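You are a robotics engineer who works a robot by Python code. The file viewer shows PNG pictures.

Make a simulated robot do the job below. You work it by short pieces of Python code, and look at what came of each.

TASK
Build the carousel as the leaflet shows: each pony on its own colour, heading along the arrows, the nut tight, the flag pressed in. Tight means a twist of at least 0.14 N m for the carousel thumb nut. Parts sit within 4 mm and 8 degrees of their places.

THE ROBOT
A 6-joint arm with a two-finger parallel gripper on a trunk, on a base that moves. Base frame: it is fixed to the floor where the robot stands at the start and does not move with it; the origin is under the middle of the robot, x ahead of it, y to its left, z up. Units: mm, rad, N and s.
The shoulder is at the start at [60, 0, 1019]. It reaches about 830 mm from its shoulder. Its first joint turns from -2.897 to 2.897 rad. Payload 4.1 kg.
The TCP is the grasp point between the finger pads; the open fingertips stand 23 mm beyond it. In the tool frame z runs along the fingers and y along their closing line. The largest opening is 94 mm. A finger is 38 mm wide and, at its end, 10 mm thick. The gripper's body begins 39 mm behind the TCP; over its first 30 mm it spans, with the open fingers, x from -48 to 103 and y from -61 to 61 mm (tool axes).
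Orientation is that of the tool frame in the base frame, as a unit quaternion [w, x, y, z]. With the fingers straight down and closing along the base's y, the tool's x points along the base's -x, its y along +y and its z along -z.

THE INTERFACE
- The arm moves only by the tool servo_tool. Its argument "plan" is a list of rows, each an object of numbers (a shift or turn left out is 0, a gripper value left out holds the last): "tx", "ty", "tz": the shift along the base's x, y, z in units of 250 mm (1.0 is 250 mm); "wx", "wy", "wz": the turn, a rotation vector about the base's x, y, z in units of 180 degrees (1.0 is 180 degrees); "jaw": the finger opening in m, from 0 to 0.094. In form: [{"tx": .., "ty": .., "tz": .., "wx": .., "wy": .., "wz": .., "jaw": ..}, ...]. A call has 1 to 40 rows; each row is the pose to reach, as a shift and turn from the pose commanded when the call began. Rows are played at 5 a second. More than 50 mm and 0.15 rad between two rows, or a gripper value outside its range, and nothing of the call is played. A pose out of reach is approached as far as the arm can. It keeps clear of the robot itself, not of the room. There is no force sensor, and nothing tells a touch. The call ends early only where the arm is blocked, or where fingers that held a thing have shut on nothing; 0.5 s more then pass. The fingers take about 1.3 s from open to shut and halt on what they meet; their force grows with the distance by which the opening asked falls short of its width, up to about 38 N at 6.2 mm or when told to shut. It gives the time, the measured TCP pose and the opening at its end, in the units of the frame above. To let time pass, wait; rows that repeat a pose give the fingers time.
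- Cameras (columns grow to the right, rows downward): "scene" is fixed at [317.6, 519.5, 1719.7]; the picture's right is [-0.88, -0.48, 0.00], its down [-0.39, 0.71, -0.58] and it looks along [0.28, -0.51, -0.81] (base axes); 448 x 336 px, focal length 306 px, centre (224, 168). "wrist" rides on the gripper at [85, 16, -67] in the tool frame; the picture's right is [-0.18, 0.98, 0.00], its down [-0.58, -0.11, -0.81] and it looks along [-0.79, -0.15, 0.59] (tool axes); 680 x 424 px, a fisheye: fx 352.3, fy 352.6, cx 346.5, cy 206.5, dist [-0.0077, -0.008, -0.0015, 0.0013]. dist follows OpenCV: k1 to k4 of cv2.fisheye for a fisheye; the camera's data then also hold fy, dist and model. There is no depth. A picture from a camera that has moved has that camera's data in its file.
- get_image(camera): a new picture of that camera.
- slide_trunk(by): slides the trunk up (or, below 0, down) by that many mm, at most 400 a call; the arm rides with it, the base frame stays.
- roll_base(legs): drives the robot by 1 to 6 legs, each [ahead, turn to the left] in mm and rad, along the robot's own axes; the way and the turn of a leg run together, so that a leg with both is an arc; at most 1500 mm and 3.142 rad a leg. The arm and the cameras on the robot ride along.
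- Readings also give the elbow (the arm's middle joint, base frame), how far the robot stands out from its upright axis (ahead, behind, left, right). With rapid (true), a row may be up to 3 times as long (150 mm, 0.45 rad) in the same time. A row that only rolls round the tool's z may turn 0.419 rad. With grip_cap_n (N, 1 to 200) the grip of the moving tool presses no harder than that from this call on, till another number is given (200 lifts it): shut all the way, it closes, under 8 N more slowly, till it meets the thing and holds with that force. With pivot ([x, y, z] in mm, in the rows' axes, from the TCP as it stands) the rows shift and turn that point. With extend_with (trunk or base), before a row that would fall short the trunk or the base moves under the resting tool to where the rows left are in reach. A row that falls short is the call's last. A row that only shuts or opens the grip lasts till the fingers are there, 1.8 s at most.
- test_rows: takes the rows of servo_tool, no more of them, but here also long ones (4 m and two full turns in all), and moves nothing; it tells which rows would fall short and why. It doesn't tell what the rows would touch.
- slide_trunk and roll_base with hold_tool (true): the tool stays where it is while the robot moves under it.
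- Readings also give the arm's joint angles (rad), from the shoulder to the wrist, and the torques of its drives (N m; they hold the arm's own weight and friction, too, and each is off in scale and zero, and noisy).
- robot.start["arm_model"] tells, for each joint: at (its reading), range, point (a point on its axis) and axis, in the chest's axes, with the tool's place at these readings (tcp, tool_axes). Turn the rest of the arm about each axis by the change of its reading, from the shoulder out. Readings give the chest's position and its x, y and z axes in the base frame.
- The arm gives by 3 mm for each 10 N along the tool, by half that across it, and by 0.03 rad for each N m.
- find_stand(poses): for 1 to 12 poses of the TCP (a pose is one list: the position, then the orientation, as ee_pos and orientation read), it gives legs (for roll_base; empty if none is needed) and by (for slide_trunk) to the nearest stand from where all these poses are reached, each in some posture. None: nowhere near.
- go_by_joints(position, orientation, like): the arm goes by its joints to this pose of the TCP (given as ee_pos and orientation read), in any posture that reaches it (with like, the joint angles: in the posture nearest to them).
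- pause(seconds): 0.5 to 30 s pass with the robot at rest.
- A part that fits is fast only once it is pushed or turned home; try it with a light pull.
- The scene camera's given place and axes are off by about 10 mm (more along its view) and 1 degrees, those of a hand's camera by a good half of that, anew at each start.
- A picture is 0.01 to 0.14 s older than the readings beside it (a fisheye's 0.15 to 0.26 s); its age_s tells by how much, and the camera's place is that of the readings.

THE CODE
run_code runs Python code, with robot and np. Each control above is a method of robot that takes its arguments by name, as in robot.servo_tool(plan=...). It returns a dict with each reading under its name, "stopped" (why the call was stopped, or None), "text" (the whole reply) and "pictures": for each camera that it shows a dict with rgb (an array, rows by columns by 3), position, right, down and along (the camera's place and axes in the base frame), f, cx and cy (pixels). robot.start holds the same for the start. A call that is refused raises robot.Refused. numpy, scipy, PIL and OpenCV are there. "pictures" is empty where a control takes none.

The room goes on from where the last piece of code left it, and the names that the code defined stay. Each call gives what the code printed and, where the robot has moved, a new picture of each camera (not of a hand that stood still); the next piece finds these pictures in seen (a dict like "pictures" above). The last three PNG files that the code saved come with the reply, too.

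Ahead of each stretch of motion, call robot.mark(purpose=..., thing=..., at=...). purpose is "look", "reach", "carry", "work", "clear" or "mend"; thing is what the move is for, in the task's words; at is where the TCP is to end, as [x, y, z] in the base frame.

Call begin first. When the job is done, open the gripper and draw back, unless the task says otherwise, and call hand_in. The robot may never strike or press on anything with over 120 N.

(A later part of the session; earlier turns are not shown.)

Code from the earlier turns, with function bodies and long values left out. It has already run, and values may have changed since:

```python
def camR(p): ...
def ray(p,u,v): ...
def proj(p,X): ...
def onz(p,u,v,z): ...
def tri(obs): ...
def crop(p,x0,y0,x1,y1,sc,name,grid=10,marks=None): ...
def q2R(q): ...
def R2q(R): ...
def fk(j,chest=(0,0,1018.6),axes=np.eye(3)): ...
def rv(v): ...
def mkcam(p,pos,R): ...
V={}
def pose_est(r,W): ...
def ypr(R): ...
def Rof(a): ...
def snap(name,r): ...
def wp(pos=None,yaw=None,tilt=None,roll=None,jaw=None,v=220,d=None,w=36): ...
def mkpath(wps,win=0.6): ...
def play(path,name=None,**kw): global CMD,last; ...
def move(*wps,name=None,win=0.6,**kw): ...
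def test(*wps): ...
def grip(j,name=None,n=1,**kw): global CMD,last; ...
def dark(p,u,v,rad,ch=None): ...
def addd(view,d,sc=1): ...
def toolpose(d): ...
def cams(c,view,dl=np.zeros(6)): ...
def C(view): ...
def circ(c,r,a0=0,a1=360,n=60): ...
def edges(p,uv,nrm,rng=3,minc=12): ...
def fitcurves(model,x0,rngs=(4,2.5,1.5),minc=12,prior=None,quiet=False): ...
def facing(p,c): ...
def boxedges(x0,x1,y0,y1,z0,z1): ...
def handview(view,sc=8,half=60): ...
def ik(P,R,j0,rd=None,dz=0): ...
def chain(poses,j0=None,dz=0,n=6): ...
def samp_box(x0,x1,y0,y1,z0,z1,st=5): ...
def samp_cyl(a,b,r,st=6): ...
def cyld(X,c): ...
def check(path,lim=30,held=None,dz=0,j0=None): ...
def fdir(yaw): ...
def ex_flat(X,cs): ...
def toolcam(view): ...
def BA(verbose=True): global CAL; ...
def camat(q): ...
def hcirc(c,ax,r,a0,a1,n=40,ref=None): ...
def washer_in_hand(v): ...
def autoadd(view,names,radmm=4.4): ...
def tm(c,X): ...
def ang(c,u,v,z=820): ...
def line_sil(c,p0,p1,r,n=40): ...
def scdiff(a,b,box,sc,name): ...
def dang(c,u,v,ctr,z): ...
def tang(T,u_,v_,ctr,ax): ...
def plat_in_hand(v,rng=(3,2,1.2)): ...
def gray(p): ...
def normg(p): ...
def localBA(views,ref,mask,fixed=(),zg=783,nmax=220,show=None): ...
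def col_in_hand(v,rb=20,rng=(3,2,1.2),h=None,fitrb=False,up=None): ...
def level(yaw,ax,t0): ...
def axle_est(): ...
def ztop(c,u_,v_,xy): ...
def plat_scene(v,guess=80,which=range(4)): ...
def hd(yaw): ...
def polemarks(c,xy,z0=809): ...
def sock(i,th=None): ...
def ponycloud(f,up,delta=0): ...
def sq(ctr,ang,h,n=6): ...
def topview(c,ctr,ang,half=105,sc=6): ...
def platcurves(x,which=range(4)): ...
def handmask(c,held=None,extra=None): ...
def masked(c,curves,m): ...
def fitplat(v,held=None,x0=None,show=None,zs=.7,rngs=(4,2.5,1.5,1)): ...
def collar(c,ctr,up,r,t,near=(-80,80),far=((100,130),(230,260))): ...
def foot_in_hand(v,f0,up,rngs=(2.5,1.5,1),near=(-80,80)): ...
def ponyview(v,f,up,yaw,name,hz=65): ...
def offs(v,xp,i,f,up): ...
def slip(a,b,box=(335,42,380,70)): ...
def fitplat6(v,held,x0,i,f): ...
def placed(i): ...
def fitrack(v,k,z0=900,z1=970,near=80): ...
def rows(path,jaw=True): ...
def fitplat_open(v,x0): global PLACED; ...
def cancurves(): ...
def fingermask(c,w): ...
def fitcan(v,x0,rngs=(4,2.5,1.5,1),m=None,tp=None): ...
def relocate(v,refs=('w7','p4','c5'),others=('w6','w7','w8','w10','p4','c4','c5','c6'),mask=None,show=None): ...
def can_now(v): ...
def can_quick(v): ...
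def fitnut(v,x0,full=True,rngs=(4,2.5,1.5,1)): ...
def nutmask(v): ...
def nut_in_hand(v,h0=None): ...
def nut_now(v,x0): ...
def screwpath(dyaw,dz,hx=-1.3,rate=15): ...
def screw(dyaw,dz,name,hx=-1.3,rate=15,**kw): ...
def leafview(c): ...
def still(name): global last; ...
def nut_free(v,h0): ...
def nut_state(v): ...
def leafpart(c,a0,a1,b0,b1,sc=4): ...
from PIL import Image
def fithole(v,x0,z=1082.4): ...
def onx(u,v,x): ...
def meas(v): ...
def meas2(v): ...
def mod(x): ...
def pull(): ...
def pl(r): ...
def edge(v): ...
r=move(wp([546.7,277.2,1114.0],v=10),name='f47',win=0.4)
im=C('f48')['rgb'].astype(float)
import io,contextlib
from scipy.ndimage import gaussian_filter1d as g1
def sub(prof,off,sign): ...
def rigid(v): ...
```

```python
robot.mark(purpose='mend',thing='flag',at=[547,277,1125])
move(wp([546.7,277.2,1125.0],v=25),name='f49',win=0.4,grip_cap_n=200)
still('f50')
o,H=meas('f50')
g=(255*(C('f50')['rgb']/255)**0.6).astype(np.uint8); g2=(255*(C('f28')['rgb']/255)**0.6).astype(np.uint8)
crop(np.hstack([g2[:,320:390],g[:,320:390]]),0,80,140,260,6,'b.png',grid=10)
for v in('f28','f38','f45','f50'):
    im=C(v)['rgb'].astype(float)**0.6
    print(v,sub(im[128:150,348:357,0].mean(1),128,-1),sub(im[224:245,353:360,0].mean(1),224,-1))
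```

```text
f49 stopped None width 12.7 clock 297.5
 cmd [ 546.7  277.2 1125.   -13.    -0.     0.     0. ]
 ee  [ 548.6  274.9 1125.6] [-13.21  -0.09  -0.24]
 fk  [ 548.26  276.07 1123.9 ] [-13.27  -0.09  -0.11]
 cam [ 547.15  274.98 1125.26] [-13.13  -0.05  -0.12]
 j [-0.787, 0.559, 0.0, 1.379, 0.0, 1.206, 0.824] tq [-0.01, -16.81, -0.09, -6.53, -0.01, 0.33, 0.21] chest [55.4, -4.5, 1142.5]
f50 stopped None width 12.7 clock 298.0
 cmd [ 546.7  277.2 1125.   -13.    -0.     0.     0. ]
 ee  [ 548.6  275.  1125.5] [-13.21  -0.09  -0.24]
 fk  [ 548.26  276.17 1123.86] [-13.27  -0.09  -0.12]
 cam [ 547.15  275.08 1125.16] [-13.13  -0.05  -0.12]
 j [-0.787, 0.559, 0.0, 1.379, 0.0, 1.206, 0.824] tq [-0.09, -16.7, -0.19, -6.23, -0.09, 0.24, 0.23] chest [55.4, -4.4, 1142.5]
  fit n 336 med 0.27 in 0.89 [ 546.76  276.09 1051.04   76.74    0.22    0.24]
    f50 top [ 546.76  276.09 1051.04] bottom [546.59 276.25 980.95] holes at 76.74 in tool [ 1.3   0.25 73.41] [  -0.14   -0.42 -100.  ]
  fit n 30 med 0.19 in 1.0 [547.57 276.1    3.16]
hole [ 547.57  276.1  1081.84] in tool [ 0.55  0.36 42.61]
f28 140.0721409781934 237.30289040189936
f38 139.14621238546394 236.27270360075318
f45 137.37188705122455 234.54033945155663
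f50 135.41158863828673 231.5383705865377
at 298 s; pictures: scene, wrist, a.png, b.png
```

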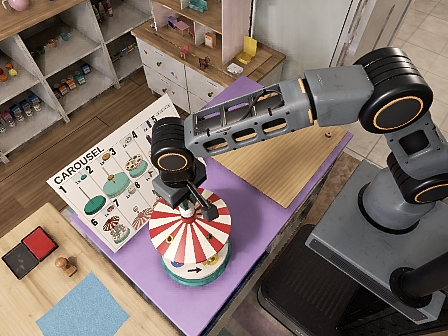

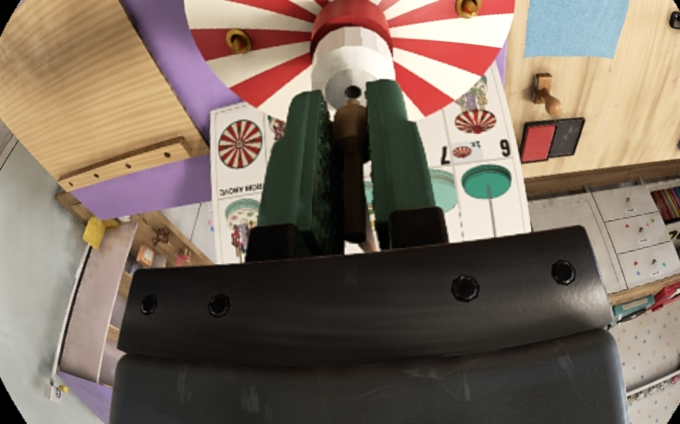

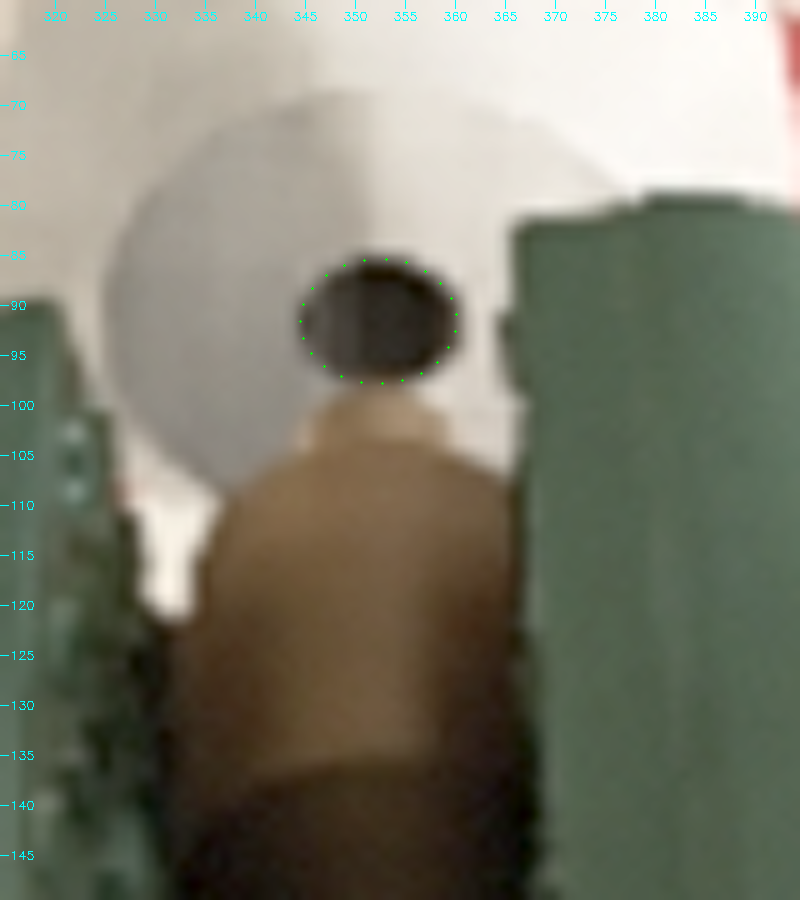

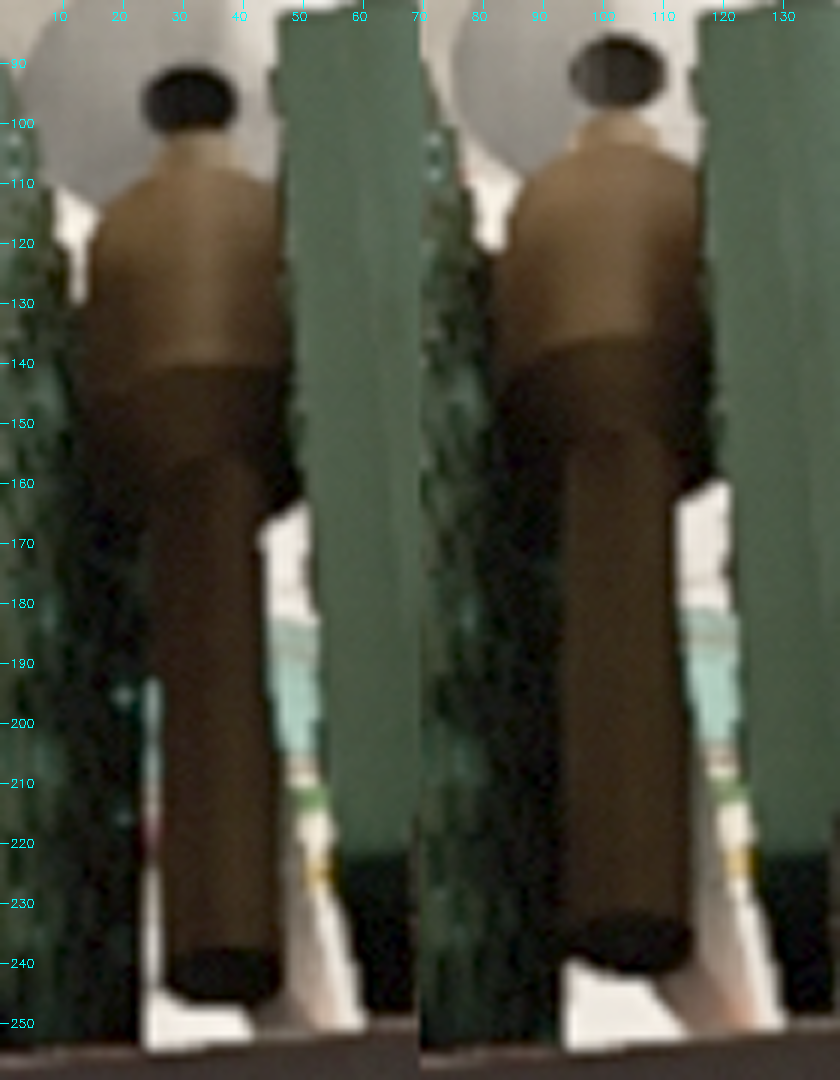

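```python
robot.mark(purpose='work',thing='flag',at=[547,277,1108])
r=move(wp([546.6,277.3,1112.0],v=28),name='f51',win=0.4)
if r['joint torques'][1]<-15.3:
    move(wp([546.6,277.3,1096.0],v=16),name='f52',win=0.4)
still('f53')
o,Ht=meas2('f53')
rigid('f41'); rigid('f53')
```

```text
f51 stopped None width 12.7 clock 299.2
 cmd [ 546.6  277.3 1112.   -13.    -0.     0.     0. ]
 ee  [ 547.6  276.1 1112.5] [-13.21  -0.09  -0.24]
 fk  [ 548.23  276.85 1111.55] [-13.23  -0.02  -0.19]
 cam [ 547.47  276.93 1112.09] [-13.11  -0.12  -0.21]
 j [-0.789, 0.572, 0.0, 1.396, -0.002, 1.176, 0.826] tq [-0.31, -17.06, -0.48, -6.44, 0.04, 0.14, 0.17] chest [55.4, -4.5, 1142.5]
f52 stopped None width 12.7 clock 300.8
 cmd [ 546.6  277.3 1096.   -13.    -0.     0.     0. ]
 ee  [ 546.9  275.2 1108.6] [-13.21   0.43   0.28]
 fk  [ 546.74  275.74 1109.37] [-13.23   0.31   0.18]
 cam [ 546.49  276.53 1108.04] [-13.1    0.41   0.24]
 j [-0.789, 0.576, 0.0, 1.407, -0.002, 1.154, 0.826] tq [-1.79, -4.32, -0.3, 1.01, 0.4, 0.05, 0.21] chest [53.3, -6.1, 1145.1]
f53 stopped None width 12.7 clock 301.3
 cmd [ 546.6  277.3 1096.   -13.    -0.     0.     0. ]
 ee  [ 546.9  275.2 1108.6] [-13.21   0.43   0.28]
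 fk  [ 547.18  275.68 1109.85] [-13.27   0.39   0.19]
 cam [ 546.49  276.58 1107.96] [-13.09   0.42   0.2 ]
 j [-0.789, 0.576, 0.0, 1.405, -0.003, 1.155, 0.827] tq [-1.11, -4.57, -0.49, 0.98, 0.45, 0.03, 0.18] chest [53.3, -6.2, 1144.9]
  fit n 348 med 0.32 in 0.88 [ 545.77  275.92 1052.57   76.77    0.13    0.08]
    f53 top [ 545.77  275.92 1052.57] bottom [545.71 276.01 982.47] holes at 76.77 in tool [ 1.62 -0.34 56.65] [  -0.82    0.28 -100.  ]
hole (by canopy) in tool [ 0.37 -0.12 25.85]
f41 nut in tool [-0.77 -0.14 25.49] px: barrel row -2.79  mast row +0.11  col low +0.14 col high -0.13 | pull -24.1 j0 1.1 j4 -0.45 j5 0.03
f53 nut in tool [ 0.21 -0.11 25.93] px: barrel row -3.25  mast row -0.09  col low -0.13 col high +1.56 | pull -23.9 j0 -1.1 j4 0.45 j5 0.03
at 301 s; pictures: scene, wrist, a.png
```

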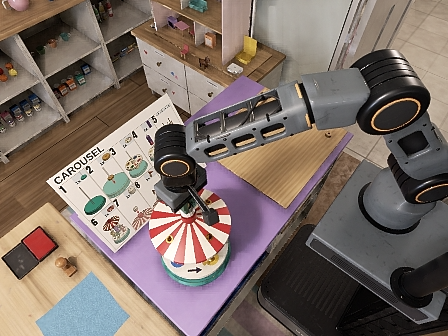

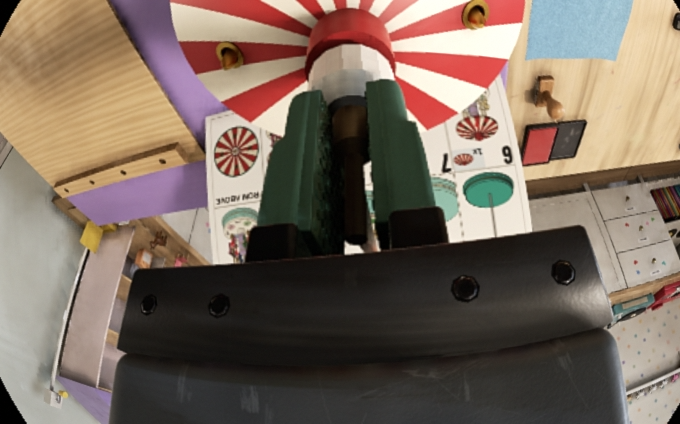

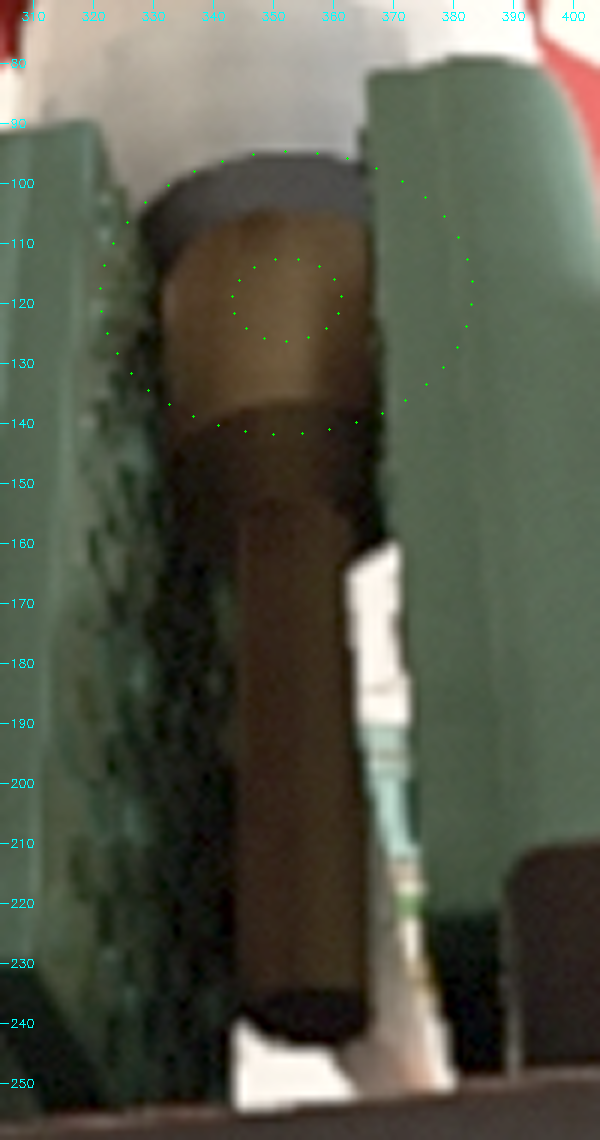

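```python
robot.mark(purpose='clear',thing='flag',at=[410,240,1195])
r=move(wp([546.6,277.2,1105.0],v=22),name='f54',win=0.4); print(pl(r))
r=grip(34,name='f55'); print(pl(r))
assert r['width']>25
rigid('f54')
p=mkpath([wp([546.6,277.2,1195],jaw=70,v=130),wp([410,240,1195],v=200)])
t=robot.test_rows(plan=rows(p))['text']; print(t); print(np.round(p[:,:3]))
assert 'every row is in reach' in t
play(p,'f56')
r=robot.get_image(camera='scene')
Image.fromarray(r['pictures']['scene']['rgb']).resize((1344,1008),Image.LANCZOS).save('a.png')
g=(255*(C('f55')['rgb']/255)**0.6).astype(np.uint8); crop(g,290,70,420,260,6,'b.png',grid=10)
```

```text
f54 stopped None width 12.7 clock 302.4
 cmd [ 546.6  277.2 1105.   -13.    -0.     0.     0. ]
 ee  [ 547.   275.2 1108.6] [-13.21   0.23   0.03]
 fk  [ 547.28  276.4  1109.16] [-13.09   0.27   0.13]
 cam [ 546.36  275.79 1108.58] [-13.08   0.21   0.14]
 j [-0.789, 0.572, 0.0, 1.408, -0.002, 1.157, 0.824] tq [-0.14, -12.7, -0.23, -3.49, 0.06, 0.61, 0.21] chest [54.5, -5.2, 1143.8]
-9.012121212121212
f55 stopped None width 34.3 clock 303.4
 cmd [ 546.6  277.2 1105.   -13.    -0.     0.    34. ]
 ee  [ 546.4  274.6 1104.4] [-13.21  -0.2   -0.25]
 fk  [ 546.54  276.34 1106.28] [-13.15  -0.13  -0.16]
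 cam [ 547.02  275.06 1105.68] [-13.17  -0.04  -0.17]
 j [-0.789, 0.576, 0.0, 1.41, 0.0, 1.159, 0.824] tq [0.17, -16.34, -0.4, -6.87, -0.07, 0.33, 0.26] chest [54.8, -4.8, 1143.9]
-0.25090909090909036
f54 nut in tool [ 0.1  -0.09 26.05] px: barrel row -3.11  mast row +0.33  col low +0.06 col high +1.80 | pull -9.0 j0 -0.1 j4 0.06 j5 0.61
every row is in reach
[[ 547.  277. 1109.]
 [ 547.  277. 1120.]
 [ 547.  277. 1137.]
 [ 546.  277. 1160.]
 [ 539.  275. 1179.]
 [ 521.  270. 1190.]
 [ 492.  262. 1195.]
 [ 458.  253. 1195.]
 [ 432.  246. 1195.]
 [ 416.  242. 1195.]
 [ 410.  240. 1195.]]
f56 stopped None width 68.4 clock 306.0
 cmd [ 410.  240. 1195.  -13.   -0.    0.   70.]
 ee  [ 408.1  238.6 1194. ] [-13.21   0.21   0.14]
 fk  [ 408.    239.54 1194.18] [-13.23   0.15   0.  ]
 cam [ 407.96  240.69 1193.74] [-13.23   0.31   0.09]
 j [-0.911, 0.08, 0.0, 1.84, -0.002, 1.22, 0.948] tq [0.24, -9.63, -0.12, -6.82, -0.01, 0.3, 0.14] chest [54.7, -4.9, 1144.0]
at 306 s; pictures: scene, wrist, a.png, b.png
```

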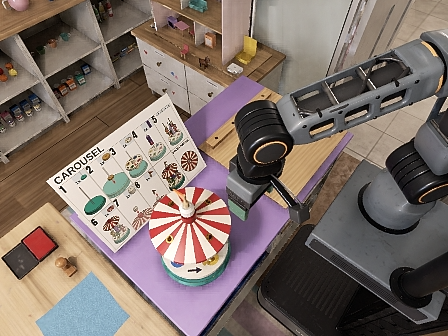

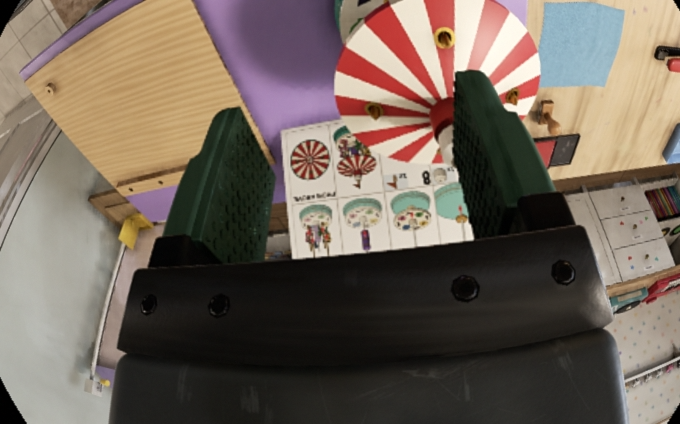

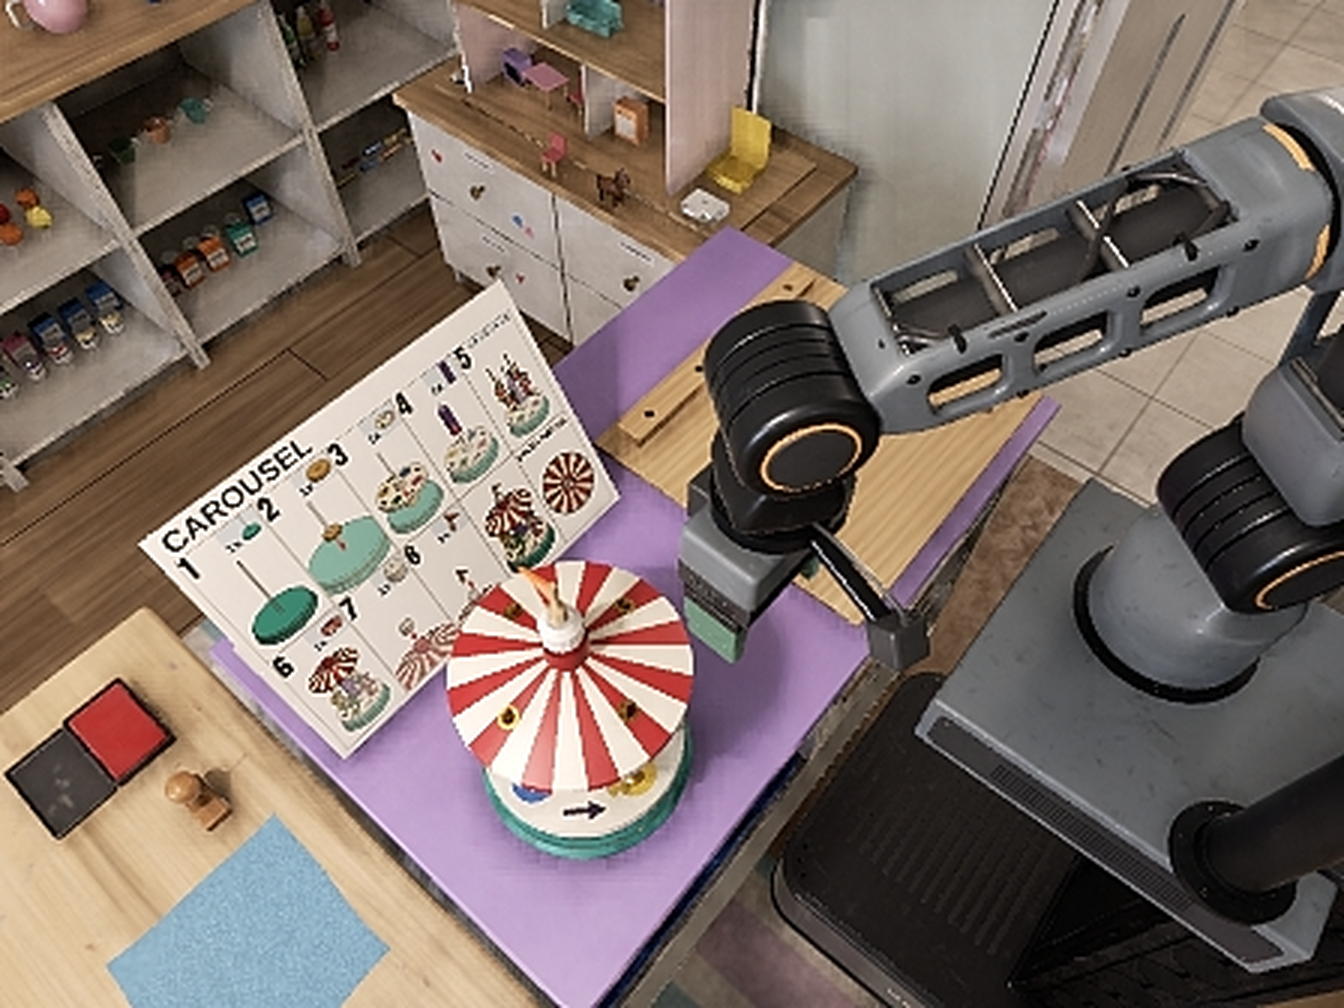

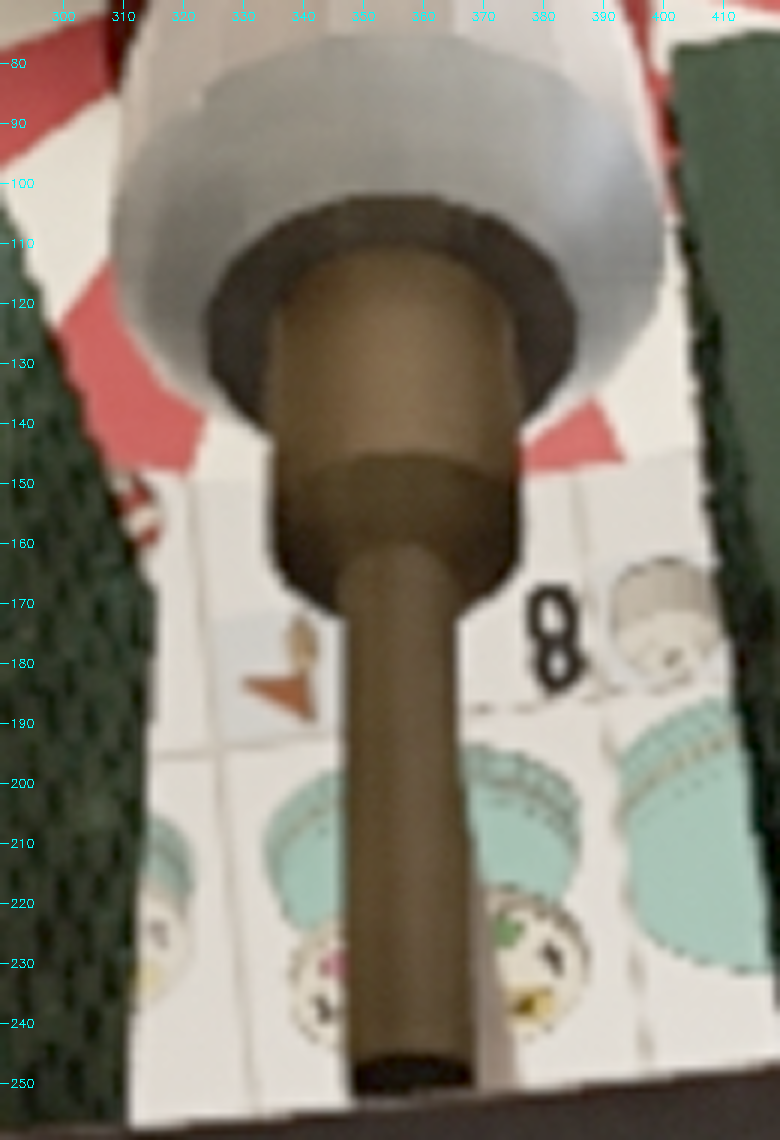

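```python
S=C('S'); im=np.mean([robot.get_image(camera='scene')['pictures']['scene']['rgb'].astype(float) for _ in range(3)],0).astype(np.uint8)
N=np.array([546.5,277.0,1082.4])
mk=[proj(S,N),proj(S,N+[0,0,48.4])]+[proj(S,N+[0,0,35]+35.5*hd(a)) for a in(-28,-13,2)]
crop(im,160,175,215,230,16,'a.png',grid=0,marks=mk)
print(V['start'].keys())
s0=V['start']['S']['rgb'] if 'S' in V['start'] else robot.start['pictures']['scene']['rgb']
Image.fromarray(np.hstack([s0,im])).resize((1792,672),Image.LANCZOS).save('b.png')
# pennant direction from the last close picture
c=C('f55')
o=fitcan('f55',[546.2,276.3,1051.7,76.75,0,0],rngs=(5,3,2,1),tp=20); H=o[0][:3]+[1.03,-0.14,30.8]
mk=[]
for a in(-21,-13.2,-5):
    for s in np.linspace(4,20,9): mk.append(proj(c,H+s*hd(a)+1.7*hd(a+90)+[0,0,25+s*0.3]))
g=(255*(c['rgb']/255)**0.6).astype(np.uint8); crop(g,335,175,400,260,11,'c.png',grid=0,marks=mk)
```

```text
dict_keys(['W', 'S', 'r', 'cmd', 'Pe', 'Re', 'Pf', 'Rf', 'Pc', 'Rc', 'P', 'R'])
  fit n 319 med 0.28 in 0.88 [ 546.09  276.19 1051.93   76.77    0.      0.  ]
    f55 top [ 546.09  276.19 1051.93] bottom [546.09 276.19 981.83] holes at 76.77 in tool [ 0.49  0.5  53.85] [   0.22   -0.33 -100.  ]
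at 306 s; pictures: a.png, b.png, c.png
```

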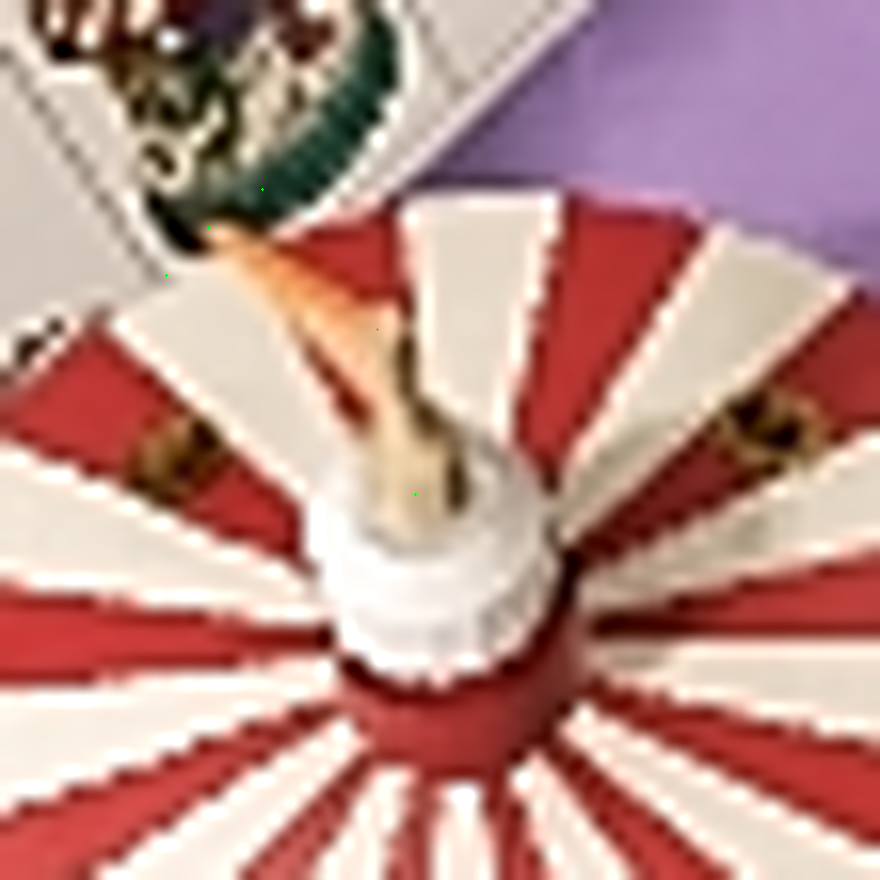

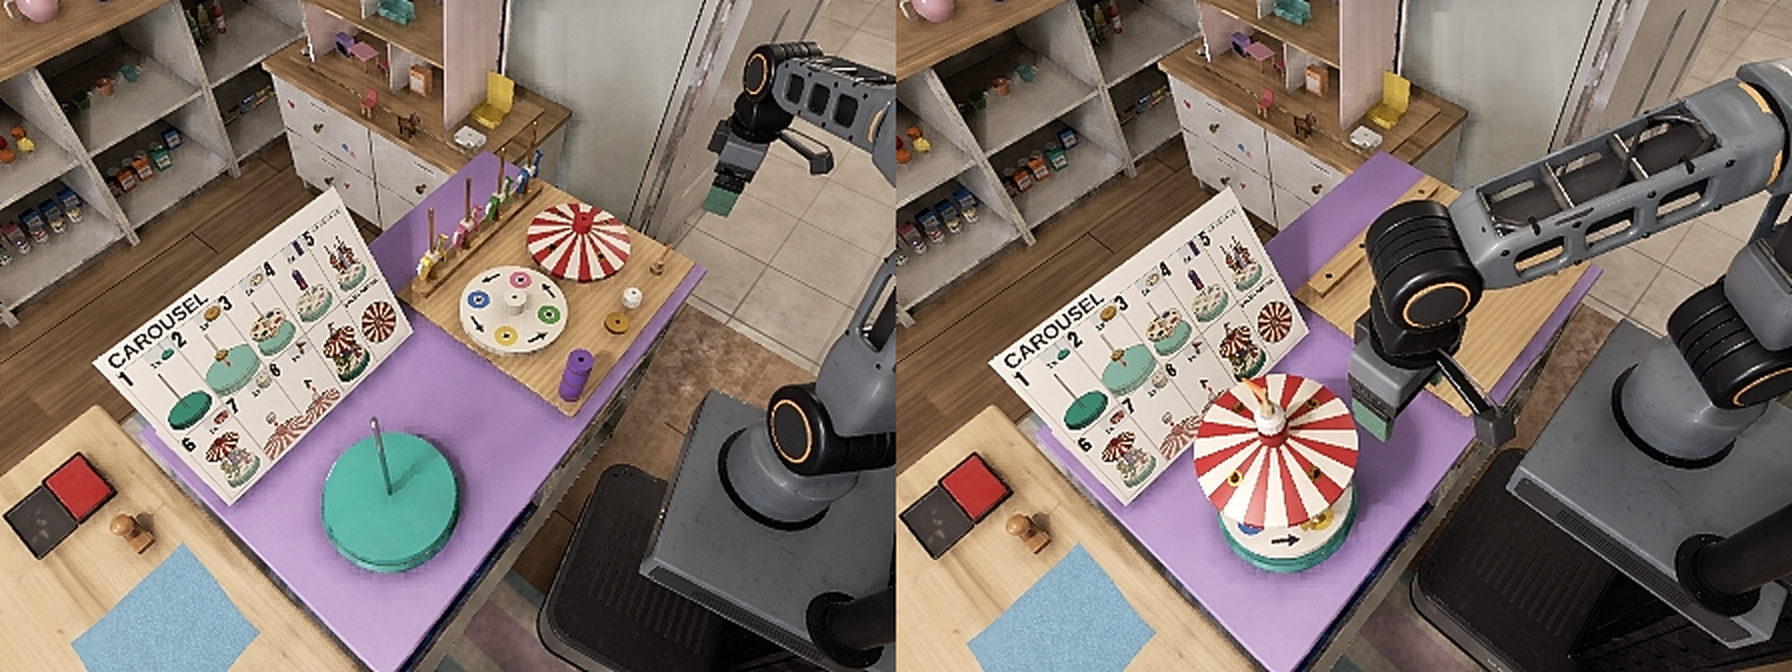

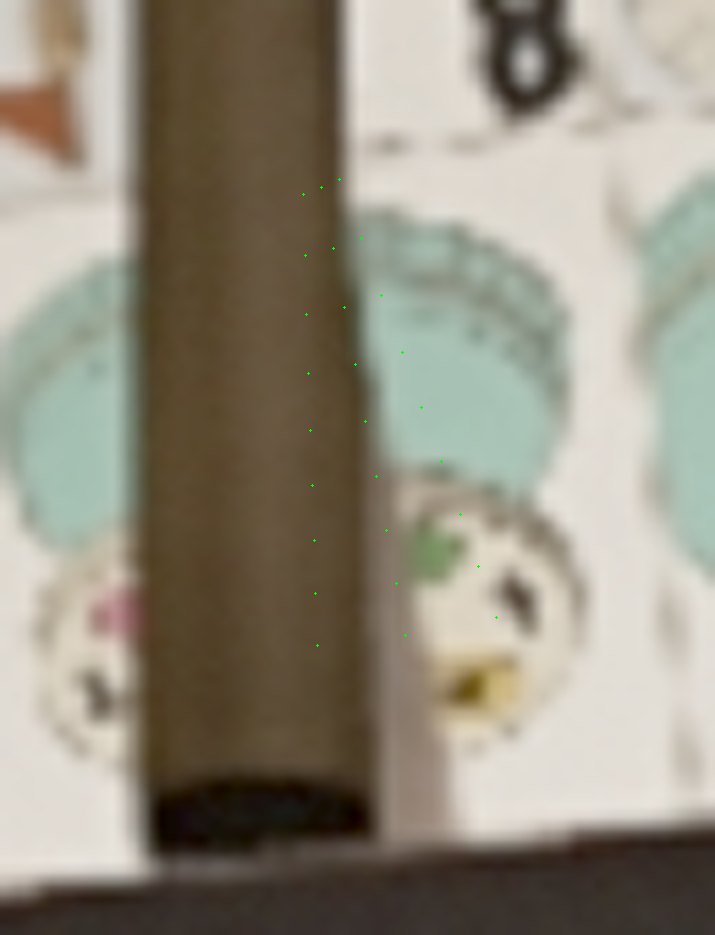

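Request:
hand_in()

```text
Handed in.
```

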